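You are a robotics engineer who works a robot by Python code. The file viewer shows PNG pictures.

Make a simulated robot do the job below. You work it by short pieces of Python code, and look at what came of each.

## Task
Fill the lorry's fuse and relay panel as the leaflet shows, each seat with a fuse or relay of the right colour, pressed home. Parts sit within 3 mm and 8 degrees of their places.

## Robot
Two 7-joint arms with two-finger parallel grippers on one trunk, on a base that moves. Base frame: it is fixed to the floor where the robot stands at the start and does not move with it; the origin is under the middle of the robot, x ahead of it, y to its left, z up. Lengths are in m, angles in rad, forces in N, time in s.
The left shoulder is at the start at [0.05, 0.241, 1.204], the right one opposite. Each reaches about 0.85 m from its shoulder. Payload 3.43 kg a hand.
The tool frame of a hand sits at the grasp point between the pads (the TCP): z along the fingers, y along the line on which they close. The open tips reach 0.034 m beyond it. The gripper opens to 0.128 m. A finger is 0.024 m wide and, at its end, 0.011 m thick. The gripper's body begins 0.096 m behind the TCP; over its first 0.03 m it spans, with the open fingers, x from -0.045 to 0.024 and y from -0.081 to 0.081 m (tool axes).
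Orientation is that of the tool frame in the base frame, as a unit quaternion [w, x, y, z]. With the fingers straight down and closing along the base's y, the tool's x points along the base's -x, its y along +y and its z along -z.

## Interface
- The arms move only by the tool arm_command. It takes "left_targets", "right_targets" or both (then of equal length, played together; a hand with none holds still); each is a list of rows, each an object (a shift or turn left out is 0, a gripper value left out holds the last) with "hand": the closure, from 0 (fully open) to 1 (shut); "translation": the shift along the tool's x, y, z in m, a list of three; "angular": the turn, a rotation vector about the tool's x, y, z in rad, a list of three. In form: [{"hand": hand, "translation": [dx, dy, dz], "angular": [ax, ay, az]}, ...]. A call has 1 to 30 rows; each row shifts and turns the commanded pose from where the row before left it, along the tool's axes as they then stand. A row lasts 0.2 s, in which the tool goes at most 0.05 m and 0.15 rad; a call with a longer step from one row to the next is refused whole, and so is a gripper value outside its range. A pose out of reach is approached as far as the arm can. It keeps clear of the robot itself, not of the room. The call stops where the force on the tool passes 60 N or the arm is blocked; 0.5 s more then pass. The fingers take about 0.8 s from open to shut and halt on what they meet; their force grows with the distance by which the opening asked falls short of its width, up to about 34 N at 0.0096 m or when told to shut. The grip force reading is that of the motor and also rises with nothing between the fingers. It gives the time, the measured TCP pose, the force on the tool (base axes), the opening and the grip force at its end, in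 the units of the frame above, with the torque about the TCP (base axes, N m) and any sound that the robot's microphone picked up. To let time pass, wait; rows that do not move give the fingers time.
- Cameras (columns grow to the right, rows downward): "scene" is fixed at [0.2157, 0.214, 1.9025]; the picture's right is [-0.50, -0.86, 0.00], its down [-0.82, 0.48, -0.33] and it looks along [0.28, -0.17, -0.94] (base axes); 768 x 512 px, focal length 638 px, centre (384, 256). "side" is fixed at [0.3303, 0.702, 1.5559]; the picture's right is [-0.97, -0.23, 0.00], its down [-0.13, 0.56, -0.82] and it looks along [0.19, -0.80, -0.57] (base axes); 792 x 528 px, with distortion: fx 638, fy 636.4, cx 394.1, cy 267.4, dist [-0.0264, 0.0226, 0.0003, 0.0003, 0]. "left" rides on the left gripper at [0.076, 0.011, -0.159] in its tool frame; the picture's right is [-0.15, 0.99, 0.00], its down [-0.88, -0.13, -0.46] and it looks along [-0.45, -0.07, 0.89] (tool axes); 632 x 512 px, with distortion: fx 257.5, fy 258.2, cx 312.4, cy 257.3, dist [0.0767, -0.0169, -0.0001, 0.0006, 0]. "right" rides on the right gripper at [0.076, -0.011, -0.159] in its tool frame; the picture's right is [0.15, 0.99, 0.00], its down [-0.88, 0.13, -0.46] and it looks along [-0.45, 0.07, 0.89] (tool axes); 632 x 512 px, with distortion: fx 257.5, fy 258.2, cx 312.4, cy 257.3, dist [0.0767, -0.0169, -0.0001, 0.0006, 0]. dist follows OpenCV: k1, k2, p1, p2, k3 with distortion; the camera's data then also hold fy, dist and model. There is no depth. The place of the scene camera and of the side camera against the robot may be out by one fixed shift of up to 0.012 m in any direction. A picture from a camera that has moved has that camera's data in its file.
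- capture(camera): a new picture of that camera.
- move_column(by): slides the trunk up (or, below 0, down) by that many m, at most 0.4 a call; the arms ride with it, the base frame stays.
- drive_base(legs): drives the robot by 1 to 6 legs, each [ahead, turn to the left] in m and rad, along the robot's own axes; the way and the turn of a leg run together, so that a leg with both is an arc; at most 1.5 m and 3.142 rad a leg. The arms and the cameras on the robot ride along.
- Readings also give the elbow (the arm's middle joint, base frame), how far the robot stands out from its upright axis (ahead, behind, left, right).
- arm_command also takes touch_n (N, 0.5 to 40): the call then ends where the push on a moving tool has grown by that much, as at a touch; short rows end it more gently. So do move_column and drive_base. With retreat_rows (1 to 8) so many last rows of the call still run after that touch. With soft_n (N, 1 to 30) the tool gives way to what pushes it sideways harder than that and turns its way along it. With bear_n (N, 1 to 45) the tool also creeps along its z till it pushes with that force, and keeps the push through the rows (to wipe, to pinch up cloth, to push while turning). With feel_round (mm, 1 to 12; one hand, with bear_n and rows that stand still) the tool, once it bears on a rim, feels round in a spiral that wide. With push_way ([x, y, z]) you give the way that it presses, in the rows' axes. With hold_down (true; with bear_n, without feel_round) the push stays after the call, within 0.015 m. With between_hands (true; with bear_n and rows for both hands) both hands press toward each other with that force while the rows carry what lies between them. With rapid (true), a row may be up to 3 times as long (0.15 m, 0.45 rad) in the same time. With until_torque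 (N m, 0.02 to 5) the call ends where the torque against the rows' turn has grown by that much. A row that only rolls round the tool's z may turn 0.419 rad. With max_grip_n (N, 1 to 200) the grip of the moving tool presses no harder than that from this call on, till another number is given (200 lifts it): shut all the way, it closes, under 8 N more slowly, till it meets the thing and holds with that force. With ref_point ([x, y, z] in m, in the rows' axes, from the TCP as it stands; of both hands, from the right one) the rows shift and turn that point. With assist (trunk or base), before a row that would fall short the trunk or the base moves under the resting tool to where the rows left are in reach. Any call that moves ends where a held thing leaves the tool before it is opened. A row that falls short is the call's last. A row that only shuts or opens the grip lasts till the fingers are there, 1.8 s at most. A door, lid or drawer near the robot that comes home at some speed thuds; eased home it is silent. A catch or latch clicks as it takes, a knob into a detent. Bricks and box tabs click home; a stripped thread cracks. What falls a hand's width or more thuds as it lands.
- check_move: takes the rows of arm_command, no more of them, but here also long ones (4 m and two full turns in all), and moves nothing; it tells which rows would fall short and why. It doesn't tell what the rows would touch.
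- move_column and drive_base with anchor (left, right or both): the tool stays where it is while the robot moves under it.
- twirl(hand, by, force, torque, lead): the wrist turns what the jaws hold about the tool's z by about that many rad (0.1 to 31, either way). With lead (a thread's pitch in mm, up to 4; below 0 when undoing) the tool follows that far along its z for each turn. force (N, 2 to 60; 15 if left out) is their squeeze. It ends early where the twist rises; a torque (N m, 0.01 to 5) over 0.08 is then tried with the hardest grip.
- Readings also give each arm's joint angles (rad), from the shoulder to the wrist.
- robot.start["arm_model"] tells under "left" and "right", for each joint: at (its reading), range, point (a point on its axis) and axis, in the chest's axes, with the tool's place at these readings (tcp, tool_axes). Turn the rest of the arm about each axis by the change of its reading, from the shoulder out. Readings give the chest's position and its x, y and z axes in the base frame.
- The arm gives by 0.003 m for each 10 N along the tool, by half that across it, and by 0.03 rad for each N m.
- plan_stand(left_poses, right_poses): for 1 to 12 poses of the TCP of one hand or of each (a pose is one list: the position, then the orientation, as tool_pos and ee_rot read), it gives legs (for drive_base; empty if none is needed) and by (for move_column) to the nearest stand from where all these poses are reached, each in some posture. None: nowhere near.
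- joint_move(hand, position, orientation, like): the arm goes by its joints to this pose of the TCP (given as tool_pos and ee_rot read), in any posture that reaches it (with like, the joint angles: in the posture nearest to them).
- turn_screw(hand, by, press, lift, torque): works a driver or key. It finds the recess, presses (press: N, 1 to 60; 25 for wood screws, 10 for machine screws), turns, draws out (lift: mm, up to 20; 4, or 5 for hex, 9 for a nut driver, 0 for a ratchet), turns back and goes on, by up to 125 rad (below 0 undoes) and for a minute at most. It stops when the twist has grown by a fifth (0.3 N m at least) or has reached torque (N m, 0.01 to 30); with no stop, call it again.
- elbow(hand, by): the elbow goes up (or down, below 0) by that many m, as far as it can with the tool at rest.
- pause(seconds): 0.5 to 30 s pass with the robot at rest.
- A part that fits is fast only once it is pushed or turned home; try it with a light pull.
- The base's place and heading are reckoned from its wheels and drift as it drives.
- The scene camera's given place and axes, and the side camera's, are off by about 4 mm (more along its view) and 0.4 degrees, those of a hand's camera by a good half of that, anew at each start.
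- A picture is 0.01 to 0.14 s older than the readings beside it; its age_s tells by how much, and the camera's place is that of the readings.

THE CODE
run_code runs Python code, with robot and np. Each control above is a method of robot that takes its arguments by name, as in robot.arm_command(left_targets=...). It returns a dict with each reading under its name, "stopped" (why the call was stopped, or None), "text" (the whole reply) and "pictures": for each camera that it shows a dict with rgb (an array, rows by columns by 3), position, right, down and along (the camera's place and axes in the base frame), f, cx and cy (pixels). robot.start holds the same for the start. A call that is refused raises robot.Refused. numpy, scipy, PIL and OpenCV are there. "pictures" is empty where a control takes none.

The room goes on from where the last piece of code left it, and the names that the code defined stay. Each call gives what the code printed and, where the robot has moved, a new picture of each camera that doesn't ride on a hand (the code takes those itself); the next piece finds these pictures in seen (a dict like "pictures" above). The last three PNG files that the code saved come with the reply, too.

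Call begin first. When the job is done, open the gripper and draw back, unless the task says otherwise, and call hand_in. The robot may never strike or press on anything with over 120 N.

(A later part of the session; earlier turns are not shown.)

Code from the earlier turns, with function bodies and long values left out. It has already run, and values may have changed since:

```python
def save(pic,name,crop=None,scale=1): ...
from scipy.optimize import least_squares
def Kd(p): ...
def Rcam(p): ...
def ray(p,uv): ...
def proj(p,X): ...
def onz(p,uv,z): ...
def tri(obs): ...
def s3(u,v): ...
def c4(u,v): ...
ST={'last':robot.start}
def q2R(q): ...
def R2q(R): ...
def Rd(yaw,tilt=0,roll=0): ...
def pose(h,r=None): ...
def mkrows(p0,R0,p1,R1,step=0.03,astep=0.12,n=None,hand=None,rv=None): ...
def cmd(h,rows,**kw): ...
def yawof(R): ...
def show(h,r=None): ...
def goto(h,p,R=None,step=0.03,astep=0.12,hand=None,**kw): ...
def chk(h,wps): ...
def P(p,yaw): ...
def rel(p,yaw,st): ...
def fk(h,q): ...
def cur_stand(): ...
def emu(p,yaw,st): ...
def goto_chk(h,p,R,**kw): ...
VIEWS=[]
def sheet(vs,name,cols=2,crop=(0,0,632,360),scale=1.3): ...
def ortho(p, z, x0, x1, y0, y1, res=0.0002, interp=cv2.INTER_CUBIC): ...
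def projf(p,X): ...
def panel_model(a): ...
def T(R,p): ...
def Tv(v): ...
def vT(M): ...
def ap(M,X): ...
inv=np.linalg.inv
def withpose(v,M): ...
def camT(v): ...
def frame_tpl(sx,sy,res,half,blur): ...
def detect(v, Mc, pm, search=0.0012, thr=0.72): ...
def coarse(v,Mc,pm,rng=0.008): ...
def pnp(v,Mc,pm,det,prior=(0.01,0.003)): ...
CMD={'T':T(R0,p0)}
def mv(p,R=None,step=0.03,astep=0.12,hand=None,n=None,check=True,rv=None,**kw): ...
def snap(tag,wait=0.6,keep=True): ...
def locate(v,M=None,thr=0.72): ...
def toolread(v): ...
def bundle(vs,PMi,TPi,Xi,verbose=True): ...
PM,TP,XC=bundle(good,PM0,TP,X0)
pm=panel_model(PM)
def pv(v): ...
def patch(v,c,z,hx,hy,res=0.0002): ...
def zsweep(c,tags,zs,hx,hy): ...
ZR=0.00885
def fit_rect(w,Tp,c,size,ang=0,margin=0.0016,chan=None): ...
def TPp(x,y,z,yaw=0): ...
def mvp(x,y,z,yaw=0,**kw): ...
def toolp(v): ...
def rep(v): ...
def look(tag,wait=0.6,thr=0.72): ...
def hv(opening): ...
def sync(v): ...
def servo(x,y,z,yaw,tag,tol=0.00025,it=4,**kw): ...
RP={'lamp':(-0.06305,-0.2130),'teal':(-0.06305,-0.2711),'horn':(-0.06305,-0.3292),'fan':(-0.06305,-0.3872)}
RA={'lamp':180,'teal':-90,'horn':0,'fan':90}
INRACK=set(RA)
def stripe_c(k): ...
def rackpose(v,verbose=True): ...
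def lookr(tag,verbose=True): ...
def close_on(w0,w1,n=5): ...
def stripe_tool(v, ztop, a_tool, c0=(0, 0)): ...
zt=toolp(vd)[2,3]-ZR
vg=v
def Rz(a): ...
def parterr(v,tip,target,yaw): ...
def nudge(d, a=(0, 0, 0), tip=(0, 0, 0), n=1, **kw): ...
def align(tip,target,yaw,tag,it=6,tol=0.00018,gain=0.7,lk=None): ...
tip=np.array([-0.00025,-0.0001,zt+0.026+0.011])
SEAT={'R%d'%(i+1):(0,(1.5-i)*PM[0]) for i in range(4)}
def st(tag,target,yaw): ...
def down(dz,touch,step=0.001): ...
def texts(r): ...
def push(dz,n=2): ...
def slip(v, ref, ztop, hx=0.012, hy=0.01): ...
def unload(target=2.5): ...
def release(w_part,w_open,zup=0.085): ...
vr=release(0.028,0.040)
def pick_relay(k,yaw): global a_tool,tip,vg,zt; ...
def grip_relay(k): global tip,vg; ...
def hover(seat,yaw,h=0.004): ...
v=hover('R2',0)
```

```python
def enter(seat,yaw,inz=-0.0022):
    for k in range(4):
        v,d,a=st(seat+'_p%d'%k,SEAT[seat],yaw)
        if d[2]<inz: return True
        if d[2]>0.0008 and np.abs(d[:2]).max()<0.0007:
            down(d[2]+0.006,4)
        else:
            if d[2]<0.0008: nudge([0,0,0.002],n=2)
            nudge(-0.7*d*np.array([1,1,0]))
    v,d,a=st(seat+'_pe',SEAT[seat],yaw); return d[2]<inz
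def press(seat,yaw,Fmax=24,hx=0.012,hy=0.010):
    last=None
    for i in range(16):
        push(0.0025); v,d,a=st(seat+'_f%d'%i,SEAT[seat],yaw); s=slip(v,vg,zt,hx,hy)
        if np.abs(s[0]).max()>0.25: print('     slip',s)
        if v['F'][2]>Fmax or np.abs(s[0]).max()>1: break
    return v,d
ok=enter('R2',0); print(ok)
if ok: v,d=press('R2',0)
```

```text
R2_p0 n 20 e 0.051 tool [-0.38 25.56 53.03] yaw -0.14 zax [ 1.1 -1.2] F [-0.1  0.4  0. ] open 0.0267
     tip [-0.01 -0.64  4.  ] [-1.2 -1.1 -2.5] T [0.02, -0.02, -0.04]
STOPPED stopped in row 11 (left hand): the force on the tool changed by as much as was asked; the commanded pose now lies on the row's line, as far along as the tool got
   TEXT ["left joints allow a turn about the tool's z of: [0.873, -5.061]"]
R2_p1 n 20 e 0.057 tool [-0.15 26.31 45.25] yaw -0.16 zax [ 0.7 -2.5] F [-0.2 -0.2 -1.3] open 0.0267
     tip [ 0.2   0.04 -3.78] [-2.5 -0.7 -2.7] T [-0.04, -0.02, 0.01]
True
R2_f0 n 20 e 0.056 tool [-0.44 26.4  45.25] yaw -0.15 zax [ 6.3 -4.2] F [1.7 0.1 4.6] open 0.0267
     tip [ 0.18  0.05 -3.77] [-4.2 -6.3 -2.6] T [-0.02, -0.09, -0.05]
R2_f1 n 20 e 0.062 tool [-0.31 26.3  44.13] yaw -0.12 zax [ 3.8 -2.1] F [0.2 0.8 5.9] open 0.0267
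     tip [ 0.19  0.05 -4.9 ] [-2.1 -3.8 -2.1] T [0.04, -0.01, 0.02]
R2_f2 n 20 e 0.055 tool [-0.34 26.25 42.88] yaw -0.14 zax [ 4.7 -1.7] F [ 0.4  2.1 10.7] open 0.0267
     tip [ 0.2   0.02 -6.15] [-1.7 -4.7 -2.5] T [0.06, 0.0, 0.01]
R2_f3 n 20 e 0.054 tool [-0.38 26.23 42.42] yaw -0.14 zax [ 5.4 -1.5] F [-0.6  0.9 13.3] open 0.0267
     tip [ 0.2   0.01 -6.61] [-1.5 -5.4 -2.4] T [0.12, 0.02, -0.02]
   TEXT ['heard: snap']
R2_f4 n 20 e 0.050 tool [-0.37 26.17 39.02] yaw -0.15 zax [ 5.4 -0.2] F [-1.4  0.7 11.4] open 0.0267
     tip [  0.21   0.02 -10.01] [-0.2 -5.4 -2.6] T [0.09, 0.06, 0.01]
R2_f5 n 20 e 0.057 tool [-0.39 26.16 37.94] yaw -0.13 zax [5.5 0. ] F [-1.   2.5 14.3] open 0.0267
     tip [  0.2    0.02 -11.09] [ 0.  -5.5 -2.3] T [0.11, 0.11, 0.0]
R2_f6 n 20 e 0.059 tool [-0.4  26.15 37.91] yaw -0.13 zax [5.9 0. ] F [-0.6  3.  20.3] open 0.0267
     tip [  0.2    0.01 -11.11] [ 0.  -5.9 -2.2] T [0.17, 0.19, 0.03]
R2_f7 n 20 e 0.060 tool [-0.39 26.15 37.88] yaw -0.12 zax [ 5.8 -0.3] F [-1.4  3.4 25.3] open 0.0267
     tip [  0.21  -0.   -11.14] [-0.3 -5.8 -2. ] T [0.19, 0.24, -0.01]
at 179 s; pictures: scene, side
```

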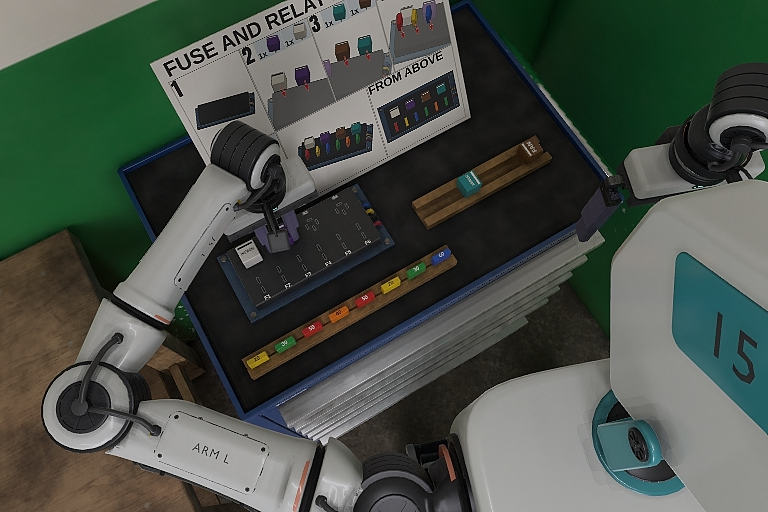

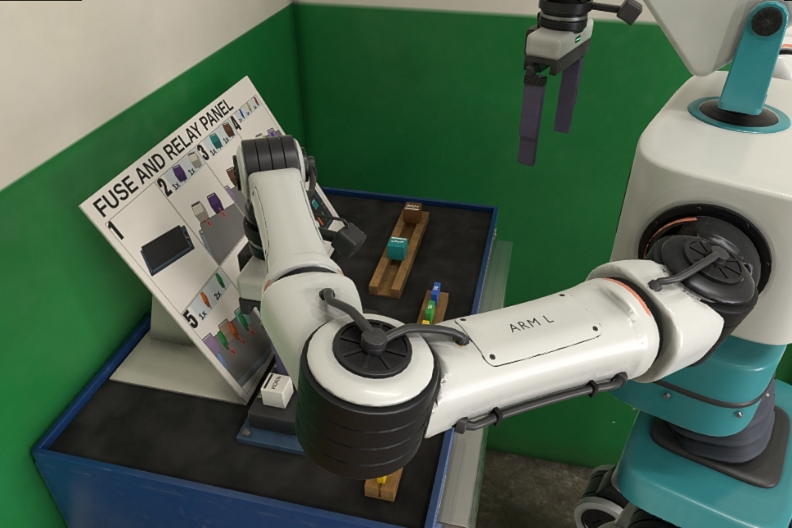

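```python
unload(); vr=release(0.028,0.037,0.095)
v=look('after2'); sync(v)
print(fit_rect(pv(v),T(np.eye(3),[0,0,0.026]),(0.0095,SEAT['R2'][1]),(0.003,0.024),0)); va=v
mvp(-0.05,-0.20,0.095,70,hand=hv(0.044)); mvp(*RP['fan'],0.085,90)
v=pick_relay('fan',90); print(ST['last']['left_joint angles'])
sheet([va,v],'a.png',crop=(130,100,450,360),scale=2.4)
```

```text
unloaded [-1.0, -1.5, 2.1]
left t 187.9 p [0.5854 0.1619 1.0308] yaw -0.57 z [ 0.002 -0.    -1.   ] F [0.0, 0.0, -0.3] T [-0.02, 0.0, 0.01] open 0.037 g 0.0
rel n 20 e 0.061 tool [ 0.44 26.38 36.78] yaw -0.14 zax [ 2.4 -0.5] F [-0.2 -0.6  0. ] open 0.037
left t 189.8 p [0.5844 0.1617 1.0618] yaw -0.57 z [ 0.002 -0.    -1.   ] F [-0.8, -0.2, -0.1] T [-0.01, 0.01, 0.0] open 0.037 g 0.1
after2 n 20 e 0.054 tool [-0.31 25.94 95.17] yaw -0.14 zax [2.5 0.6] F [-0.5  0.7  0.7] open 0.037
(array([0.0095, 0.026 ]), np.float64(-0.005291860224089546), array([0.0035, 0.0245]), np.float64(0.04160064002042975))
fan_a n 0 e 0.000 tool [ -62.96 -387.79   84.93] yaw 90.11 zax [-2.4  0.7] F [-0.1  0.2 -1. ] open 0.044
fan_h0 n 0 e 0.000 tool [ -63.18 -386.5    56.56] yaw 90.13 zax [-3.5  0.1] F [ 0.3 -1.  -0.5] open 0.044
     err [-0.25  0.71  0.56] [0.1 3.5 2.2]
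fan_h1 n 0 e 0.000 tool [ -62.31 -386.9    56.26] yaw 90.12 zax [-3.9  1. ] F [ 0.6 -0.1  0.5] open 0.044
     err [0.61 0.34 0.26] [1.  3.9 2.1]
fan_h2 n 0 e 0.000 tool [ -63.42 -386.91   55.7 ] yaw 90.21 zax [ 2.9 -4.6] F [ 0.7 -0.3  0.4] open 0.044
     err [-0.27  0.13 -0.3 ] [-4.6 -2.9  3.7]
   TEXT ["left joints allow a turn about the tool's z of: [2.793, -3.316]"]
   fan [-0.37  1.5 ] 89.99 [ 3.35 24.29] 0.043 True
fan_d n 0 e 0.000 tool [ -63.39 -387.17   21.72] yaw 90.13 zax [ 2.6 -3. ] F [-0.3  0.   0.4] open 0.044
   err [-0.2744 -0.0464 -3.2802]
zt 0.012869598490850728 a_tool 180
   in hand: centre [-0.04 -0.28] ang 180.22 size [ 3.35 24.24] e 0.042
[1.77, -0.166, -1.775, 0.892, -1.274, 1.508, -0.192]
at 203 s; pictures: scene, side, a.png
```

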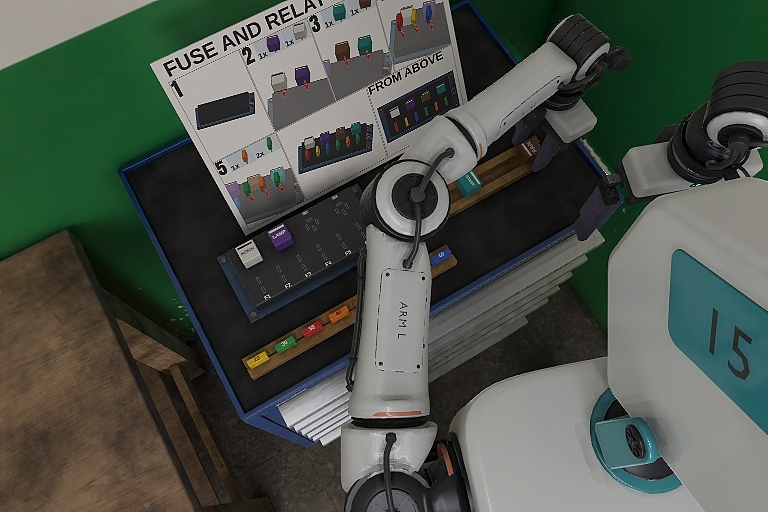

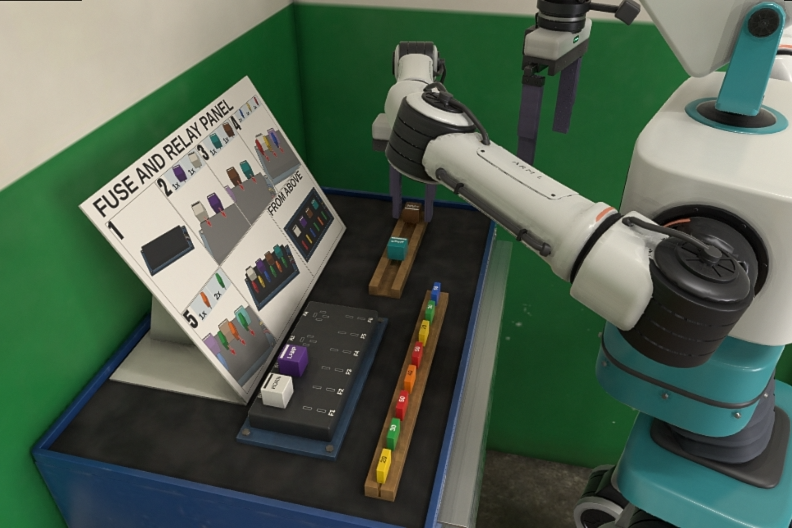

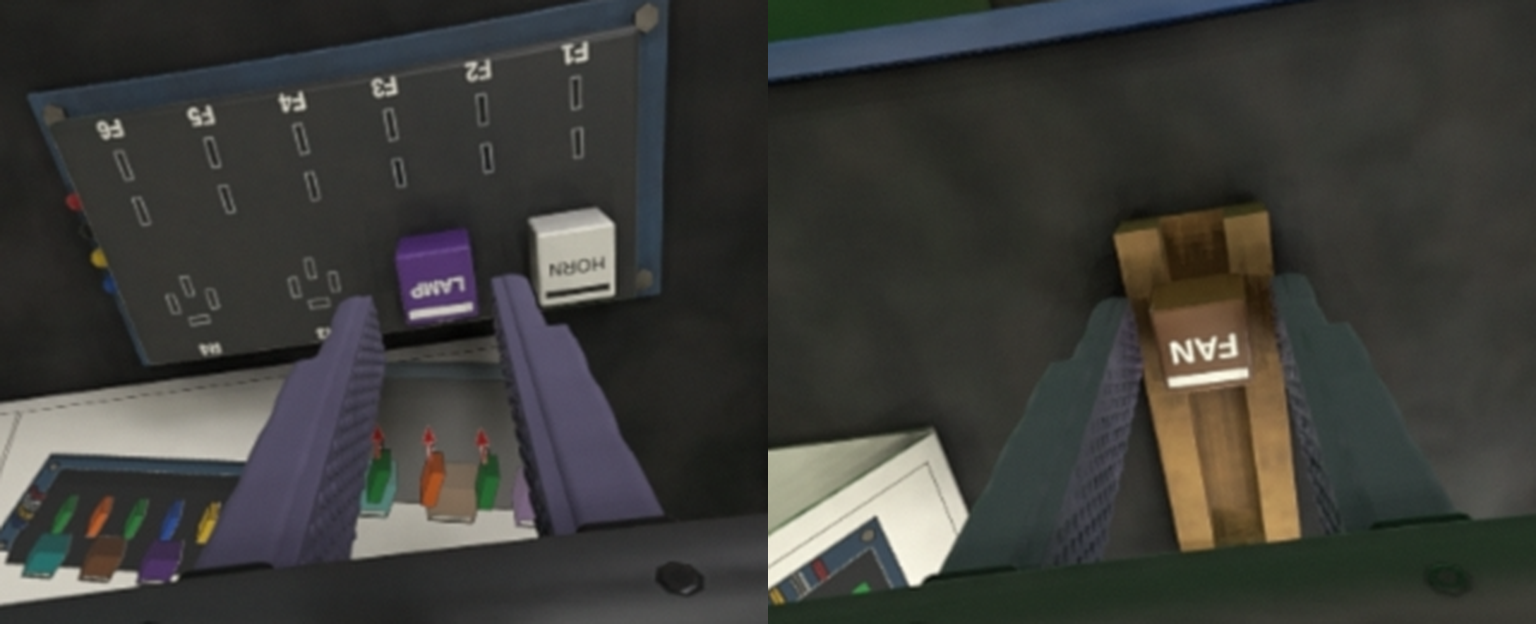

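```python
v=grip_relay('fan')
mvp(-0.05,-0.20,0.095,45); mvp(*SEAT['R3'],0.093,0)
v=hover('R3',0); print(slip(v,vg,zt))
ok=enter('R3',0); print(ok)
save(VIEWS[-1],'a.png',crop=(130,100,450,360),scale=3.5)
```

```text
left t 204.9 p [ 0.5186 -0.2496  1.0165] yaw 89.68 z [ 0.0028 -0.0057 -1.    ] F [-0.5, 0.4, 0.4] T [0.03, -0.01, 0.03] open 0.0268 g 33.6
fan_g n 0 e 0.000 tool [ -63.72 -385.82   21.95] yaw 90.13 zax [ 2.5 -4.4] F [-0.2 -0.7  0.5] open 0.0268
   in hand: centre [-0.06 -0.1 ] ang 180.26 size [ 3.38 23.99] e 0.076
left t 207.0 p [ 0.52   -0.2521  1.0405] yaw 89.68 z [ 0.0028 -0.0028 -1.    ] F [0.0, -0.5, 0.6] T [-0.04, 0.0, -0.01] open 0.0268 g 33.6
fan_u n 0 e 0.000 tool [ -63.51 -387.35   90.83] yaw 90.15 zax [ 2.7 -2.5] F [-0.9 -0.2 -0.5] open 0.0268
   in hand: centre [-0.06 -0.1 ] ang 180.32 size [ 3.38 23.94] e 0.075
slip (array([-0.1,  0. ]), 0.97)
R3_a n 19 e 0.064 tool [  1.02 -25.97  95.02] yaw -0.03 zax [1.9 2.6] F [ 0.1  0.  -0.5] open 0.0268
R3_b n 16 e 0.042 tool [  1.21 -25.23  61.08] yaw -0.04 zax [-1.5  0.7] F [ 0.2 -0.3 -0.3] open 0.0268
     err [1.19 0.72 7.21] [ 0.7  1.5 -0.7]
R3_c0 n 16 e 0.045 tool [  1.01 -26.33  53.73] yaw -0.04 zax [-1.4  2.8] F [-0.4  0.2  0. ] open 0.0268
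     err [ 1.   -0.27 -0.14] [ 2.8  1.4 -0.6]
R3_c1 n 16 e 0.048 tool [  0.09 -25.69  53.78] yaw -0.01 zax [1.4 2.5] F [-0.3 -0.1 -0.1] open 0.0268
     err [ 0.22  0.35 -0.09] [ 2.5 -1.4 -0.1]
(array([-0.1,  0. ]), 0.95)
R3_p0 n 16 e 0.045 tool [  0.06 -25.77  53.76] yaw -0.02 zax [1.1 2.5] F [0.3 0.1 0.1] open 0.0268
     tip [0.18 0.27 3.89] [ 2.5 -1.1 -0.4] T [-0.01, 0.01, 0.01]
STOPPED stopped in row 10 (left hand): the force on the tool changed by as much as was asked; the commanded pose now lies on the row's line, as far along as the tool got
   TEXT ["left joints allow a turn about the tool's z of: [0.873, -5.061]"]
R3_p1 n 16 e 0.060 tool [  0.14 -26.02  45.7 ] yaw -0.02 zax [-0.6  1.2] F [0.3 0.4 0.2] open 0.0268
     tip [ 0.17 -0.04 -4.17] [ 1.2  0.6 -0.3] T [-0.03, 0.02, -0.02]
True
at 221 s; pictures: scene, side, a.png
```

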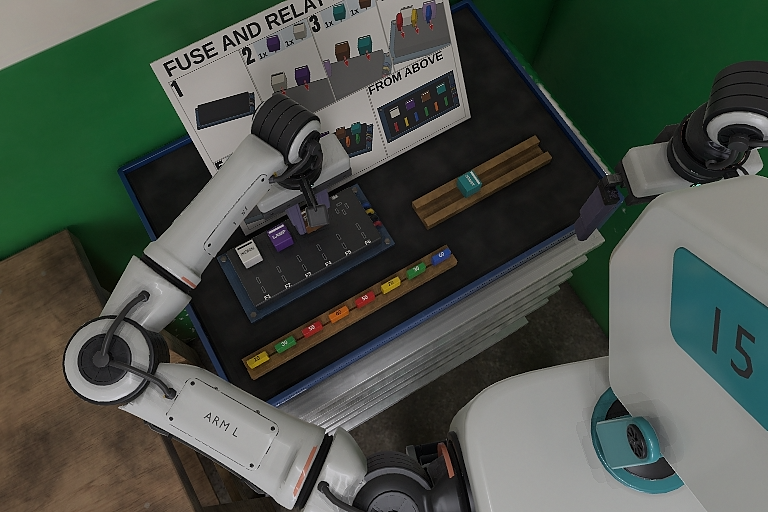

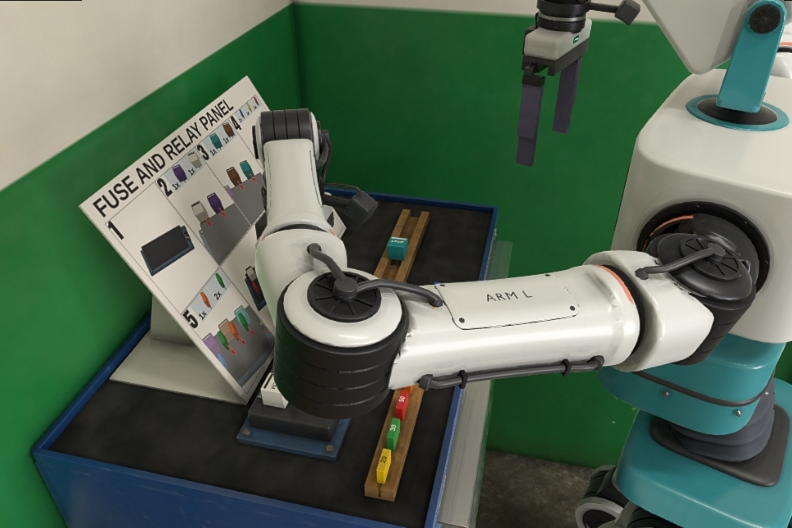

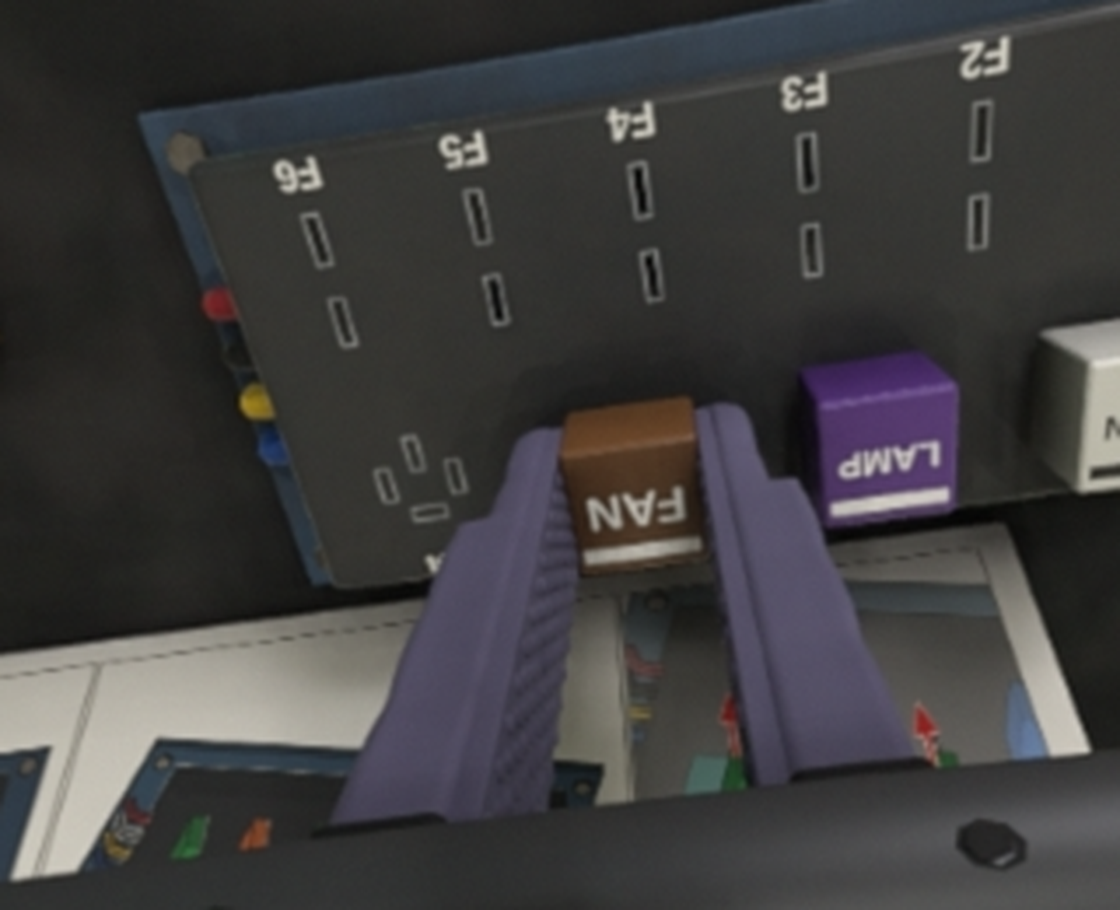

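```python
v,d=press('R3',0)
```

```text
R3_f0 n 16 e 0.060 tool [  0.2  -26.17  45.32] yaw -0.03 zax [-0.9  3.7] F [-1.3  1.3  5.6] open 0.0268
     tip [ 0.21 -0.07 -4.55] [ 3.7  0.9 -0.5] T [0.1, 0.07, 0.01]
R3_f1 n 16 e 0.058 tool [ -0.05 -26.05  44.46] yaw -0.02 zax [3.3 2. ] F [-0.2  0.8  5.6] open 0.0268
     tip [ 0.17 -0.04 -5.41] [ 2.  -3.3 -0.4] T [0.08, 0.03, 0.02]
R3_f2 n 16 e 0.057 tool [ -0.15 -26.15  43.4 ] yaw 0.01 zax [5.5 3.6] F [-1.2  2.1 10.9] open 0.0268
     tip [ 0.18 -0.06 -6.47] [ 3.6 -5.5  0.2] T [0.09, 0.05, 0.01]
R3_f3 n 16 e 0.056 tool [ -0.02 -26.26  42.86] yaw -0.00 zax [3.2 5.6] F [-2.3  2.5 12.8] open 0.0268
     tip [ 0.19 -0.07 -7.01] [ 5.6 -3.2 -0.1] T [0.17, 0.13, 0.0]
   TEXT ['heard: snap']
R3_f4 n 16 e 0.056 tool [ -0.04 -26.04  39.4 ] yaw -0.01 zax [3.3 1.7] F [-1.2  2.6 11.8] open 0.0268
     tip [  0.19  -0.04 -10.47] [ 1.7 -3.3 -0.1] T [0.09, 0.05, 0.02]
R3_f5 n 16 e 0.056 tool [ -0.04 -25.96  38.32] yaw 0.01 zax [4.2 0.5] F [-1.5  2.3 15.3] open 0.0268
     tip [  0.22  -0.02 -11.55] [ 0.5 -4.2  0.2] T [0.05, 0.05, 0.03]
R3_f6 n 16 e 0.057 tool [  0.11 -25.96  38.24] yaw -0.03 zax [0.8 0.3] F [-2.7  4.1 19.4] open 0.0268
     tip [  0.21  -0.03 -11.63] [ 0.3 -0.8 -0.4] T [0.08, 0.2, 0.0]
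R3_f7 n 16 e 0.059 tool [  0.12 -25.94  38.2 ] yaw 0.01 zax [ 0.9 -0. ] F [-2.3  4.6 25. ] open 0.0268
     tip [  0.22  -0.03 -11.67] [-0.  -0.9  0.2] T [0.08, 0.29, 0.0]
at 231 s; pictures: scene, side
```

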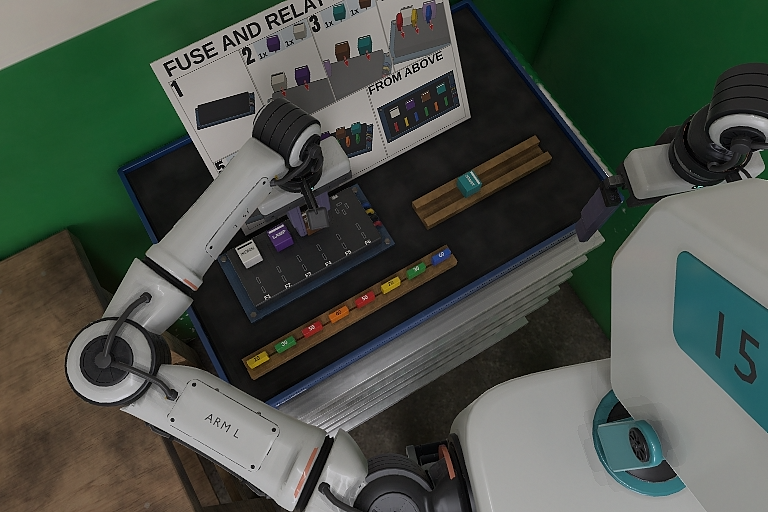

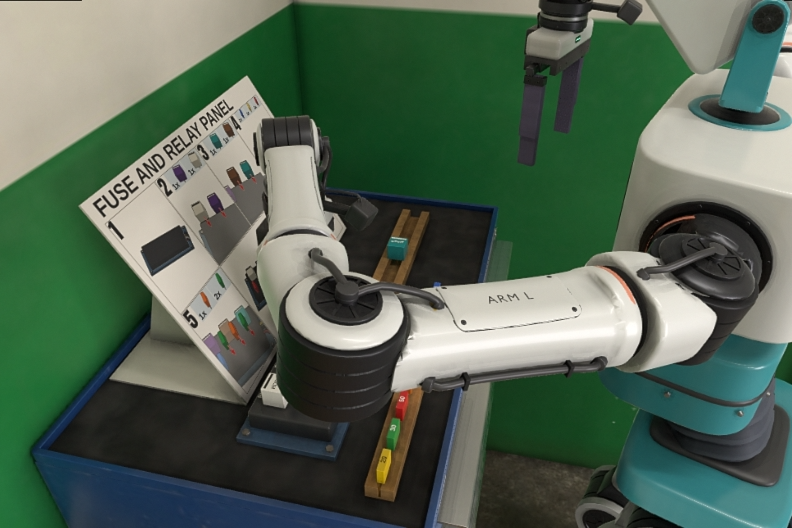

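```python
unload(); vr=release(0.028,0.037,0.095)
v=look('after3'); sync(v)
print(fit_rect(pv(v),T(np.eye(3),[0,0,0.026]),(0.0095,SEAT['R3'][1]),(0.003,0.024),0)); va=v
mvp(*RP['teal'],0.09,0,hand=hv(0.044))
v=pick_relay('teal',0)
sheet([va,v],'a.png',crop=(130,100,450,360),scale=2.4)
```

```text
unloaded [1.3, 0.3, 1.9]
left t 237.4 p [0.5846 0.1096 1.0314] yaw -0.46 z [-0.002  0.    -1.   ] F [0.0, 0.0, 0.5] T [0.0, -0.01, 0.03] open 0.0371 g 0.0
rel n 16 e 0.059 tool [ -0.   -25.93  37.69] yaw -0.01 zax [-2.6  0.5] F [ 0.7 -0.1  0.8] open 0.0371
left t 239.2 p [0.5843 0.1104 1.061 ] yaw -0.46 z [-0.002  0.    -1.   ] F [0.0, 0.3, 0.3] T [0.03, 0.02, -0.01] open 0.0371 g 0.0
after3 n 16 e 0.041 tool [  0.24 -25.76  93.66] yaw -0.02 zax [-1.1 -0.2] F [ 0.4  0.6 -0.1] open 0.0371
(array([ 0.0094, -0.0262]), np.float64(-0.0038475688726573574), array([0.0034, 0.0242]), np.float64(0.03567605881397938))
teal_a n 10 e 0.000 tool [ -62.22 -273.78   90.33] yaw -0.02 zax [-1.8  0.8] F [-0.1  0.2  0.3] open 0.0439
teal_h0 n 8 e 0.000 tool [ -64.62 -270.13   56.88] yaw 0.00 zax [-2.2  0.7] F [-0.5  0.9 -0.3] open 0.0439
     err [-1.65  0.99  0.88] [0.7 2.2 0.1]
teal_h1 n 8 e 0.000 tool [ -63.5  -270.9    56.23] yaw -0.01 zax [ 4.9 -2.4] F [ 0.7  1.  -0.3] open 0.0439
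     err [-0.28  0.12  0.23] [-2.4 -4.9 -0.2]
   TEXT ["left joints allow a turn about the tool's z of: [1.396, -4.712]"]
   teal [-0.19  1.38] -90.05 [ 3.27 24.4 ] 0.045 True
teal_d n 2 e 0.000 tool [ -63.49 -270.1    20.52] yaw 0.02 zax [ 4.8 -1.8] F [-0.5  0.1  0. ] open 0.0439
   err [-0.3221  0.9531 -4.4781]
zt 0.011671584043728641 a_tool -90
   in hand: centre [-0.32 -0.95] ang -90.06 size [ 3.29 24.37] e 0.049
at 249 s; pictures: scene, side, a.png
```

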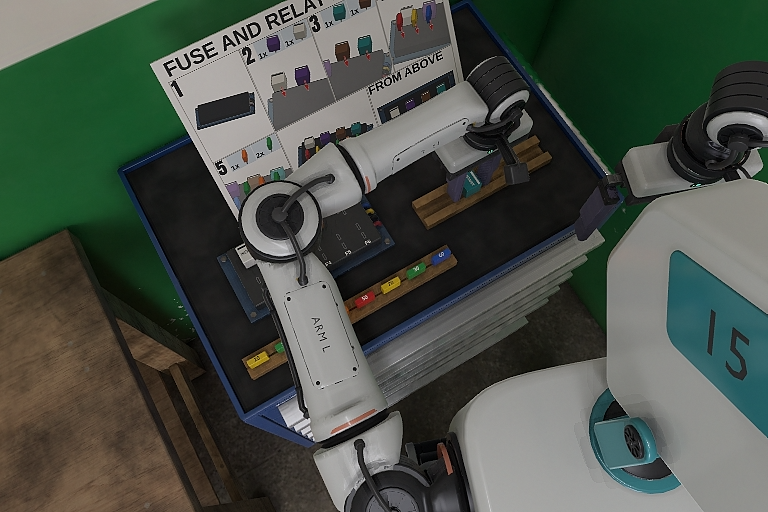

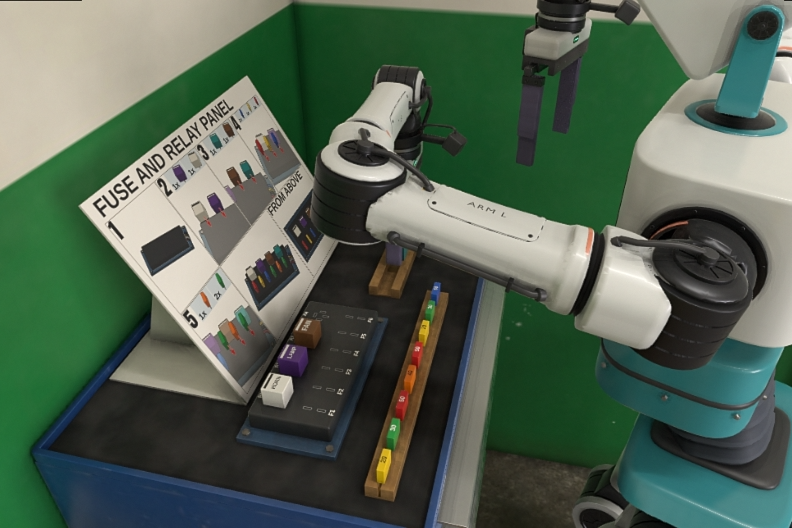

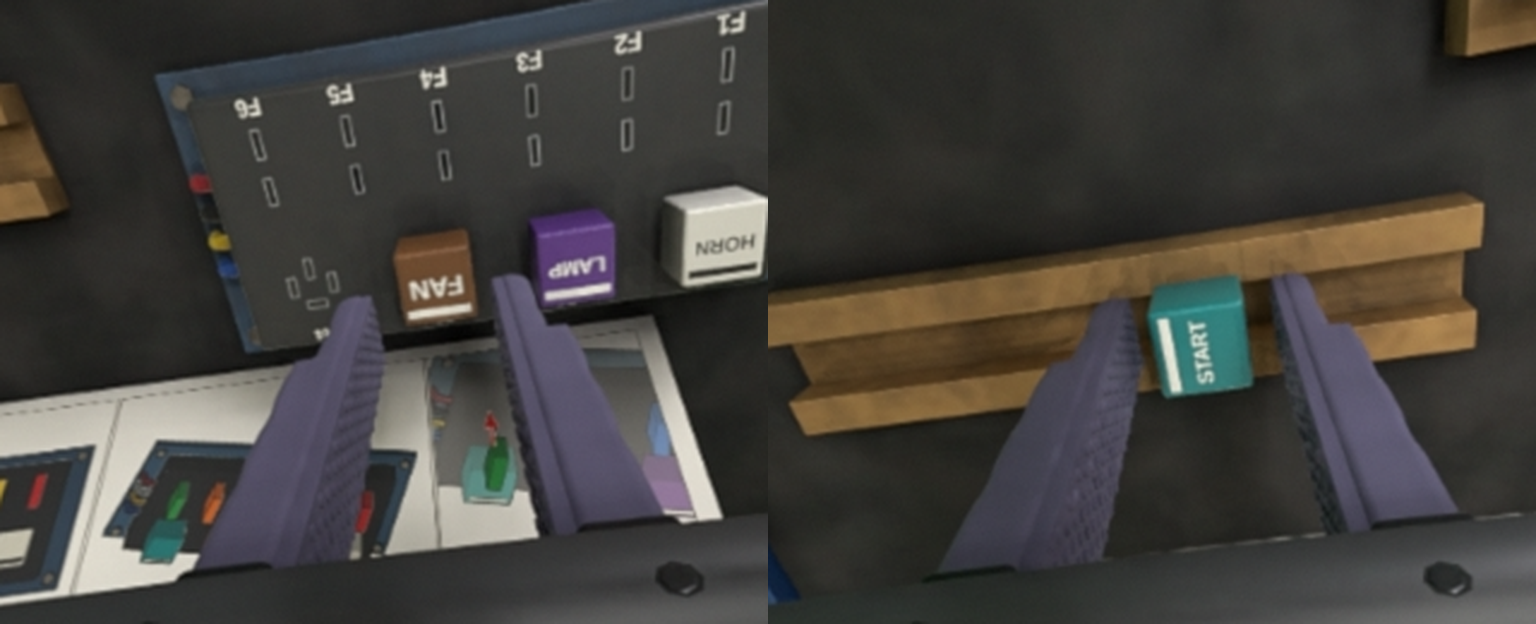

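```python
def updTP(n=12):
    global TP
    vs=[u for u in VIEWS if len(u.get('det',{}))>=12 and 'e' in u and abs(u['F'][2])<3][-n:]
    # keep the panel's turn, refit its shift at the tool
    d=np.mean([toolread(u)[:3,3]-(TP@toolp(u))[:3,3] for u in vs],0); print('TP shift',np.round(d*1e3,2))
    TP=TP.copy(); TP[:3,3]+=d
def look(tag,wait=0.6,thr=0.72):
    v=snap(tag,wait); Mt=inv(TP)@toolread(v); M=Mt@XC; d={}
    for s_ in (0.0022,0.001,0.0008):
        d=detect(v,M,pm,s_,thr)
        if len(d)<3: break
        js=list(d); uv=np.array([d[j] for j in js])
        f=lambda x:np.r_[((projf(withpose(v,Mt@Tv(x)@XC),pm[js])-uv)/0.07).ravel(),x[:3]/0.0015,x[3:5]/0.0015,x[5]/0.0007]
        s=least_squares(f,np.zeros(6),x_scale=1e-3,loss='soft_l1'); M=Mt@Tv(s.x)@XC; v['e']=np.sqrt(np.mean((s.fun[:-6]*.07)**2))
    v['det']=d; v['Mc']=M
    if len(d)<3: v['weak']=True; print('WEAK')
    rep(v); return v
updTP()
v=grip_relay('teal')
mvp(-0.04,-0.15,0.095,60); mvp(*SEAT['R4'],0.093,90)
v=hover('R4',90); print(slip(v,vg,zt,0.010,0.012)); print(ST['last']['left_elbow'])
save(VIEWS[-1],'a.png',crop=(130,100,450,360),scale=3.5)
```

```text
TP shift [0.22 0.01 0.03]
left t 250.7 p [ 0.5184 -0.1334  1.0149] yaw -0.57 z [ 0.006 -0.    -1.   ] F [0.6, 0.7, 0.3] T [-0.02, -0.01, 0.01] open 0.0269 g 34.1
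teal_g n 2 e 0.000 tool [ -63.63 -269.74   20.27] yaw -0.08 zax [ 5.  -1.6] F [-0.3 -1.1  0.7] open 0.0269
   in hand: centre [-0.19 -0.06] ang -90.00 size [ 3.29 24.56] e 0.066
left t 253.0 p [ 0.5194 -0.1332  1.0402] yaw -0.57 z [ 0.006 -0.    -1.   ] F [0.7, 0.2, -0.8] T [0.04, 0.01, 0.01] open 0.0269 g 33.7
teal_u n 9 e 0.000 tool [ -62.74 -268.98   90.87] yaw -0.06 zax [ 5.6 -2.7] F [-0.2 -1.4 -0.6] open 0.0269
   in hand: centre [-0.17 -0.07] ang -90.00 size [ 3.28 24.56] e 0.065
slip (array([0., 0.]), 0.98)
R4_a n 7 e 0.064 tool [ -0.36 -78.52  94.16] yaw 89.81 zax [-2.9  0.9] F [-0.2 -0.3 -0.8] open 0.0269
R4_b n 4 e 0.026 tool [  0.79 -78.32  59.72] yaw 89.76 zax [-3.5  1.3] F [0.4 0.3 0.2] open 0.0269
     err [ 0.68 -0.03  7.05] [ 1.3  3.5 -4.3]
R4_c0 n 4 e 0.035 tool [  0.7  -78.17  52.71] yaw 89.80 zax [-4.3  1.4] F [-0.2 -0.3 -0.4] open 0.0269
     err [0.55 0.12 0.03] [ 1.4  4.4 -3.5]
R4_c1 n 4 e 0.031 tool [  0.64 -78.21  52.84] yaw 89.80 zax [-2.9  1.4] F [0.2 0.  0.5] open 0.0269
     err [0.56 0.08 0.17] [ 1.4  2.9 -3.5]
R4_c2 n 4 e 0.054 tool [  0.25 -78.1   52.79] yaw 89.78 zax [-3.7  0.3] F [ 0.  -0.1  0.4] open 0.0269
     err [0.13 0.14 0.12] [ 0.3  3.7 -3.9]
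(array([ 0. , -0.1]), 0.93)
[0.4654, 0.3337, 1.2723]
at 264 s; pictures: scene, side, a.png
```

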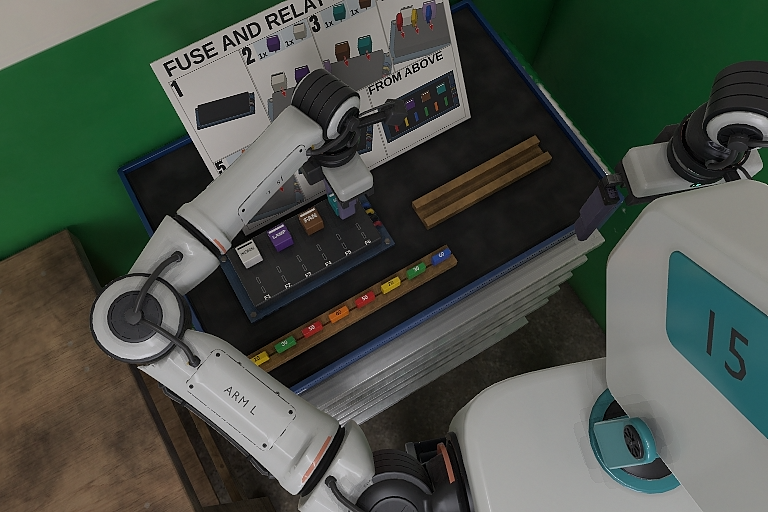

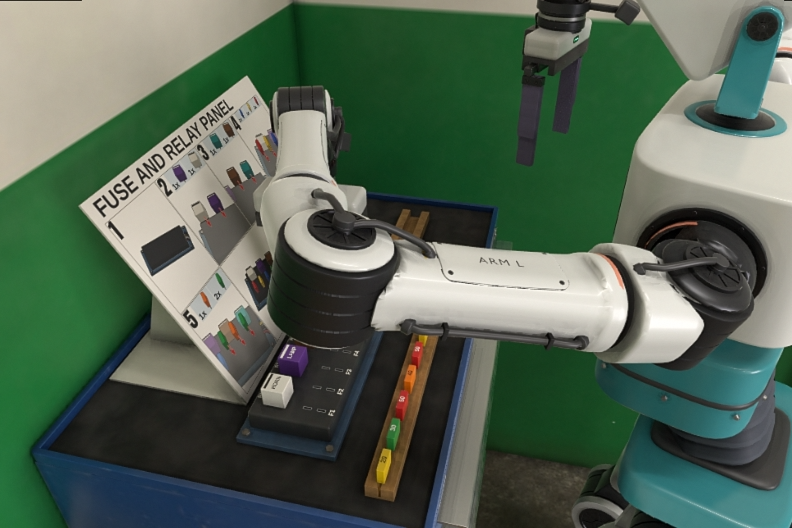

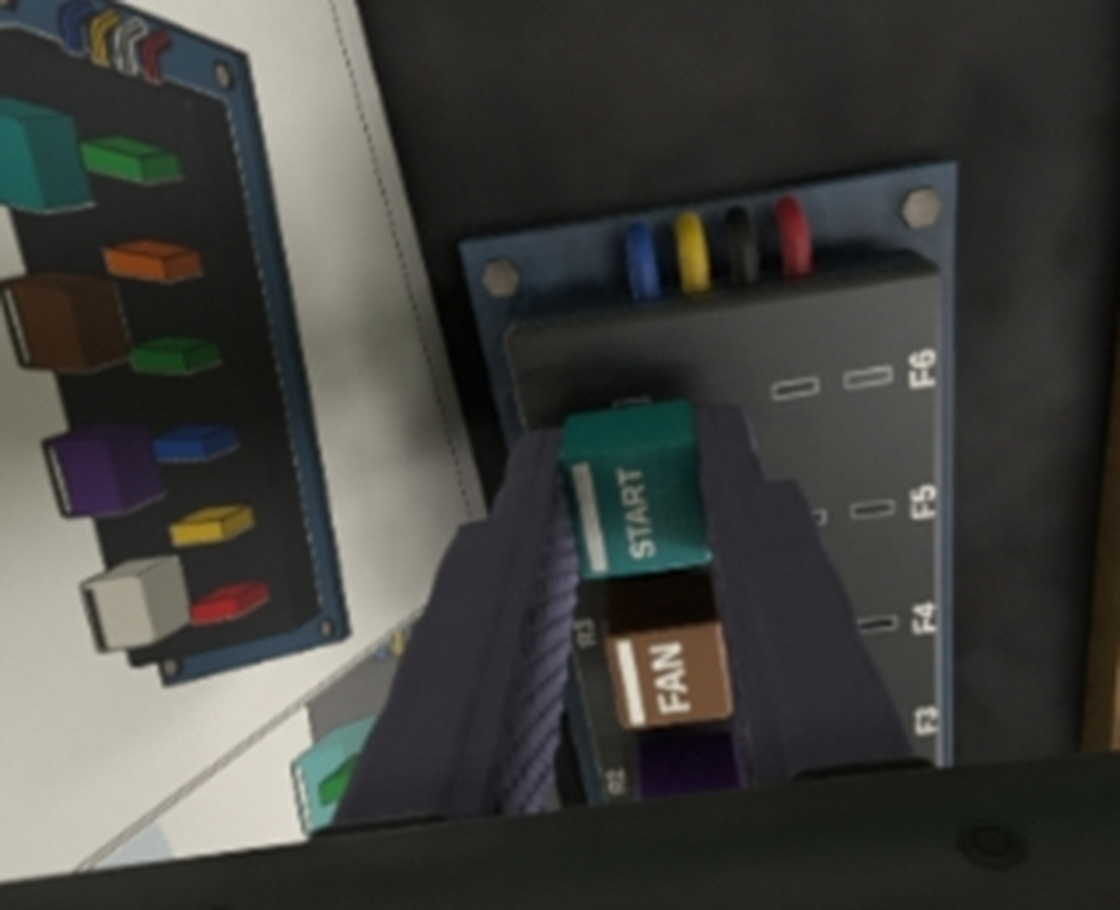

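```python
ok=enter('R4',90); print(ok)
if ok: v,d=press('R4',90,hx=0.010,hy=0.012)
save(VIEWS[-1],'a.png',crop=(130,100,450,360),scale=3.5)
```

```text
R4_p0 n 5 e 0.058 tool [  0.17 -77.96  52.66] yaw 89.82 zax [-3.2  0.4] F [-0.4  0.5 -0.8] open 0.0269
     tip [0.08 0.28 3.99] [ 0.4  3.2 -3.1] T [0.0, 0.02, -0.01]
STOPPED stopped in row 10 (left hand): the force on the tool changed by as much as was asked; the commanded pose now lies on the row's line, as far along as the tool got
   TEXT ["left joints allow a turn about the tool's z of: [2.618, -3.316]"]
R4_p1 n 4 e 0.043 tool [ -0.18 -78.24  45.97] yaw 89.67 zax [ 1.7 -1.8] F [ 0.  -0.5 -0.2] open 0.0269
     tip [-0.03 -0.11 -2.7 ] [-1.8 -1.7 -5.7] T [-0.06, -0.01, 0.0]
True
R4_f0 n 4 e 0.051 tool [ -0.48 -78.21  45.76] yaw 89.66 zax [ 7.6 -2.8] F [ 1.1 -0.7  2.8] open 0.0269
     tip [-0.04 -0.13 -2.91] [-2.8 -7.6 -6. ] T [-0.05, -0.08, 0.01]
R4_f1 n 4 e 0.067 tool [ -0.51 -78.25  44.79] yaw 89.72 zax [ 7.8 -2. ] F [ 1.5 -0.5  5.4] open 0.0269
     tip [-0.07 -0.13 -3.88] [-2.  -7.8 -4.8] T [0.03, -0.09, -0.01]
R4_f2 n 4 e 0.083 tool [ -0.53 -78.25  43.55] yaw 89.77 zax [ 8.2 -2.6] F [1.4 0.3 9.3] open 0.0269
     tip [-0.07 -0.16 -5.12] [-2.6 -8.2 -4.1] T [0.02, -0.06, 0.0]
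R4_f3 n 4 e 0.056 tool [ -0.58 -78.22  42.68] yaw 89.83 zax [10. -2.] F [ 1.4  0.2 11.6] open 0.0269
     tip [-0.02 -0.1  -5.99] [ -2. -10.  -3.] T [0.08, -0.05, -0.02]
R4_f4 n 4 e 0.038 tool [ -0.48 -78.32  42.  ] yaw 89.76 zax [ 7.8 -0.2] F [ 0.6  1.4 14.8] open 0.0269
     tip [-0.04 -0.11 -6.67] [-0.2 -7.8 -4.2] T [0.13, 0.02, 0.0]
   TEXT ['heard: snap']
R4_f5 n 4 e 0.083 tool [ -0.52 -78.46  38.06] yaw 89.73 zax [ 9.7 -0.9] F [ 2.2  2.5 13.1] open 0.0269
     tip [  0.02  -0.29 -10.61] [-0.9 -9.7 -4.7] T [0.15, -0.09, 0.05]
R4_f6 n 3 e 0.080 tool [ -0.55 -78.54  38.04] yaw 89.90 zax [10.3  3.2] F [ 2.4  2.9 18.9] open 0.0269
     tip [  0.02  -0.17 -10.63] [  3.2 -10.3  -1.7] T [0.24, 0.01, 0.02]
R4_f7 n 3 e 0.075 tool [ -0.46 -78.68  38.07] yaw 89.85 zax [8.5 4.8] F [ 1.3  5.  24.9] open 0.0269
     tip [  0.02  -0.23 -10.6 ] [ 4.8 -8.5 -2.5] T [0.33, 0.11, 0.01]
at 278 s; pictures: scene, side, a.png
```

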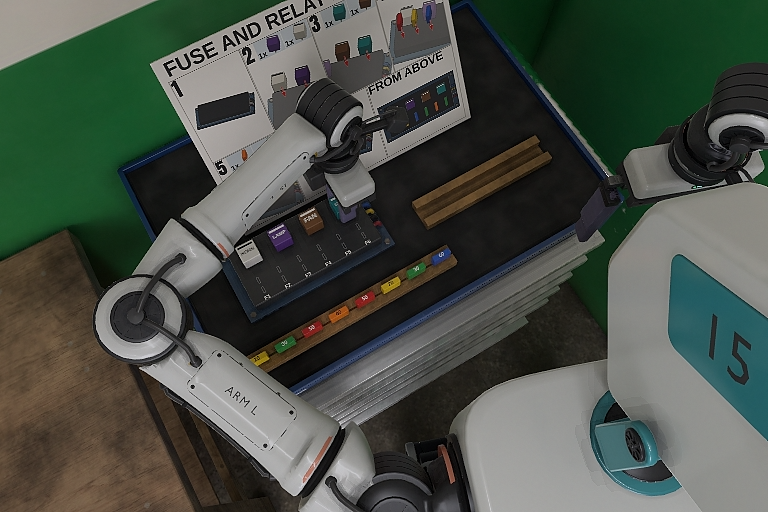

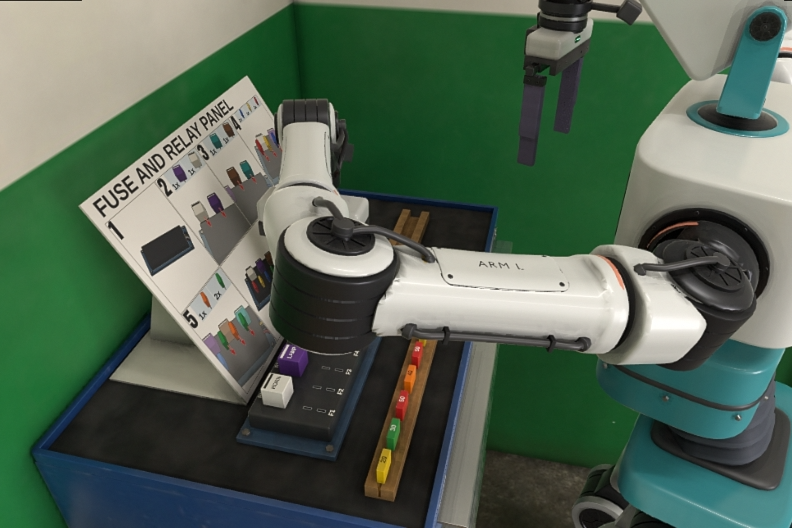

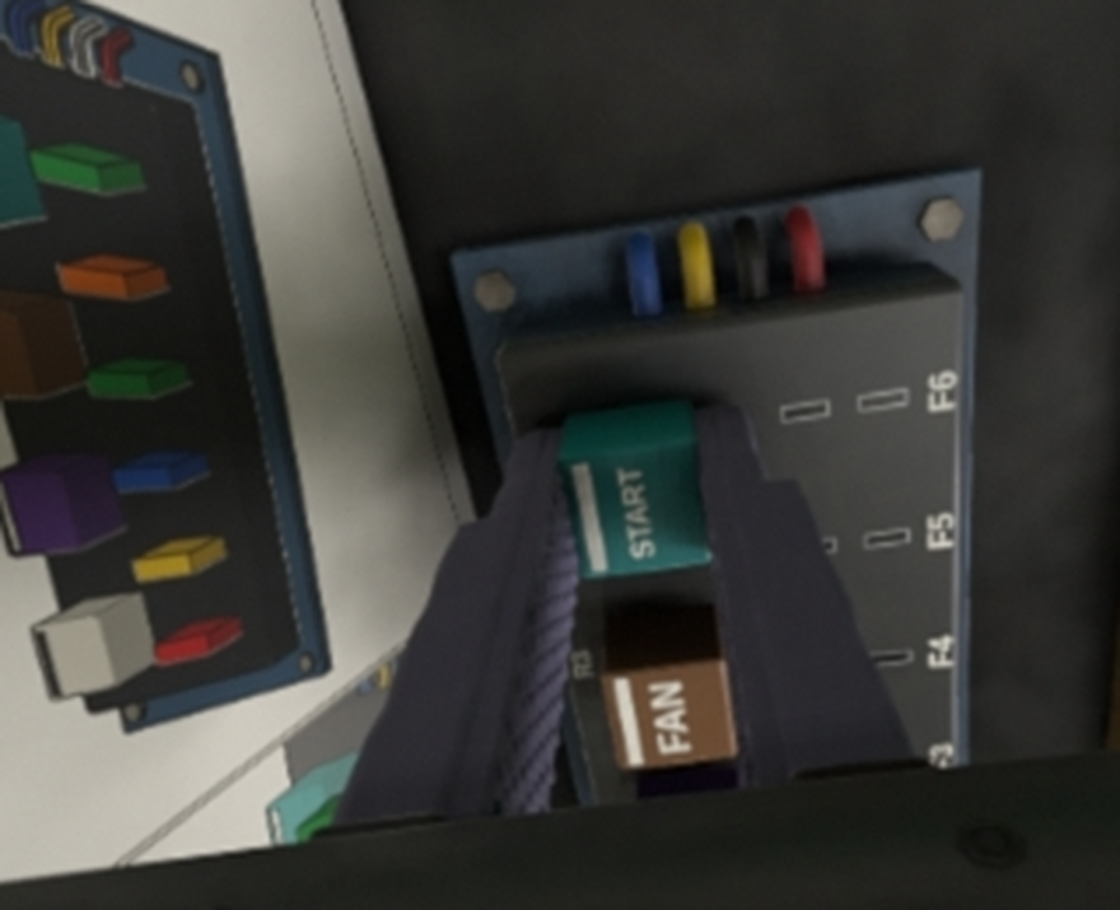

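```python
unload(); vr=release(0.028,0.040,0.09)
v=look('after4'); sync(v)
ZF=0.00545; TF=T(np.eye(3),[0,0,ZF])
FN=['y0','g1','r2','o3','r4','y5','g6','b7']; FP={n:np.array([-0.143,0.145-0.044*i]) for i,n in enumerate(FN)}
CH={'y':(.5,.5,-1),'g':(-1,1,0),'r':(1,-1,0),'o':(1,0,-1),'b':(-1,0,1)}
mvp(-0.067,-0.10,0.085,30,hand=hv(0.1))
FV={}
for n in FN[:0:-1]:
    mvp(-0.067,FP[n][1]-0.0116,0.075,0); v=look('top_'+n); FV[n]=v
    c,an,sz,e=fit_rect(pv(v),TF,FP[n],(0.009,0.0292),0,margin=0.003,chan=CH[n[0]]); print('    ',n,np.round(c*1e3,2),round(np.degrees(an),2),np.round(sz*1e3,2),round(e,3))
o=np.vstack([np.hstack([patch(FV[n],FP[n],ZF,.01,.022,0.0001) for n in ns]) for ns in (['g1','r2','o3'],['r4','y5','g6'],['b7','b7','b7'])])
save(o,'a.png'); save(FV['r4'],'b.png',crop=(50,60,580,360),scale=2.5)
for i in range(4):
    print(i,[np.round(fit_rect(pv(FV[n]),T(np.eye(3),[0,0,0.026]),(0.0095,SEAT['R%d'%(i+1)][1]),(0.003,0.024),0)[0]*1e3,2) for n in ('o3','r4')])
```

```text
unloaded [2.8, 0.4, 1.8]
left t 285.8 p [0.5843 0.0556 1.0318] yaw 89.51 z [ 0.0057  0.0028 -1.    ] F [-0.2, 0.4, 0.0] T [0.0, 0.01, 0.01] open 0.04 g 0.0
WEAK
rel n 2 e 0.000 tool [  0.23 -78.99  37.29] yaw 89.89 zax [3.8 3.2] F [ 0.6 -0.4  0.6] open 0.04
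left t 287.7 p [0.5825 0.0563 1.0608] yaw 89.51 z [ 0.0057  0.0028 -1.    ] F [-0.7, 0.7, 0.2] T [-0.03, -0.05, -0.02] open 0.04 g 0.0
after4 n 3 e 0.065 tool [ -1.19 -79.44  89.35] yaw 89.93 zax [4.4 2.9] F [-0.2  0.4 -0.3] open 0.04
top_b7 n 9 e 0.038 tool [ -65.8  -173.35   76.07] yaw 0.18 zax [-6.7 -5.9] F [-0.2  0.7  0.7] open 0.1
     b7 [-142.91 -168.92] 0.18 [ 9.37 29.59] 0.122
top_g6 n 11 e 0.064 tool [ -63.89 -129.77   75.36] yaw 0.21 zax [-7.1 -6.9] F [ 0.8 -0.5 -0.2] open 0.1
     g6 [-143.01 -124.97] 0.22 [ 9.3  29.33] 0.127
top_y5 n 10 e 0.066 tool [-65.05 -86.09  75.28] yaw 0.19 zax [-6.9 -6.4] F [-0.2  1.  -0.7] open 0.1
     y5 [-143.21  -80.81] -0.07 [ 9.02 29.28] 0.102
top_r4 n 9 e 0.060 tool [-65.94 -41.73  75.78] yaw 0.24 zax [-6.4 -5.3] F [ 0.1 -0.2  0. ] open 0.1
     r4 [-143.09  -36.89] 0.2 [ 9.12 29.52] 0.167
top_o3 n 9 e 0.067 tool [-65.55   1.94  76.19] yaw 0.12 zax [-6.5 -6.9] F [-0.5  0.3  0.1] open 0.1
     o3 [-143.24    7.29] -0.11 [ 8.95 29.27] 0.12
top_r2 n 11 e 0.073 tool [-66.75  46.75  74.8 ] yaw 0.16 zax [-7.3 -7.3] F [-0.9  0.   0.1] open 0.1
     r2 [-143.07   51.26] 0.12 [ 9.15 29.49] 0.169
top_g1 n 9 e 0.050 tool [-67.02  90.52  75.18] yaw 0.16 zax [-2.1 -2. ] F [-0.1  0.8  0.7] open 0.1
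     g1 [-143.04   95.25] 0.01 [ 9.28 29.47] 0.127
Traceback (most recent call last):
  File "code42", line 12, in <module>
    o=np.vstack([np.hstack([patch(FV[n],FP[n],ZF,.01,.022,0.0001) for n in ns]) for ns in (['g1','r2','o3'],['r4','y5','g6'],['b7','b7','b7'])])
ValueError: all the input array dimensions except for the concatenation axis must match exactly, but along dimension 1, the array at index 0 has size 1321 and the array at index 1 has size 1320
at 302 s; pictures: scene, side
```

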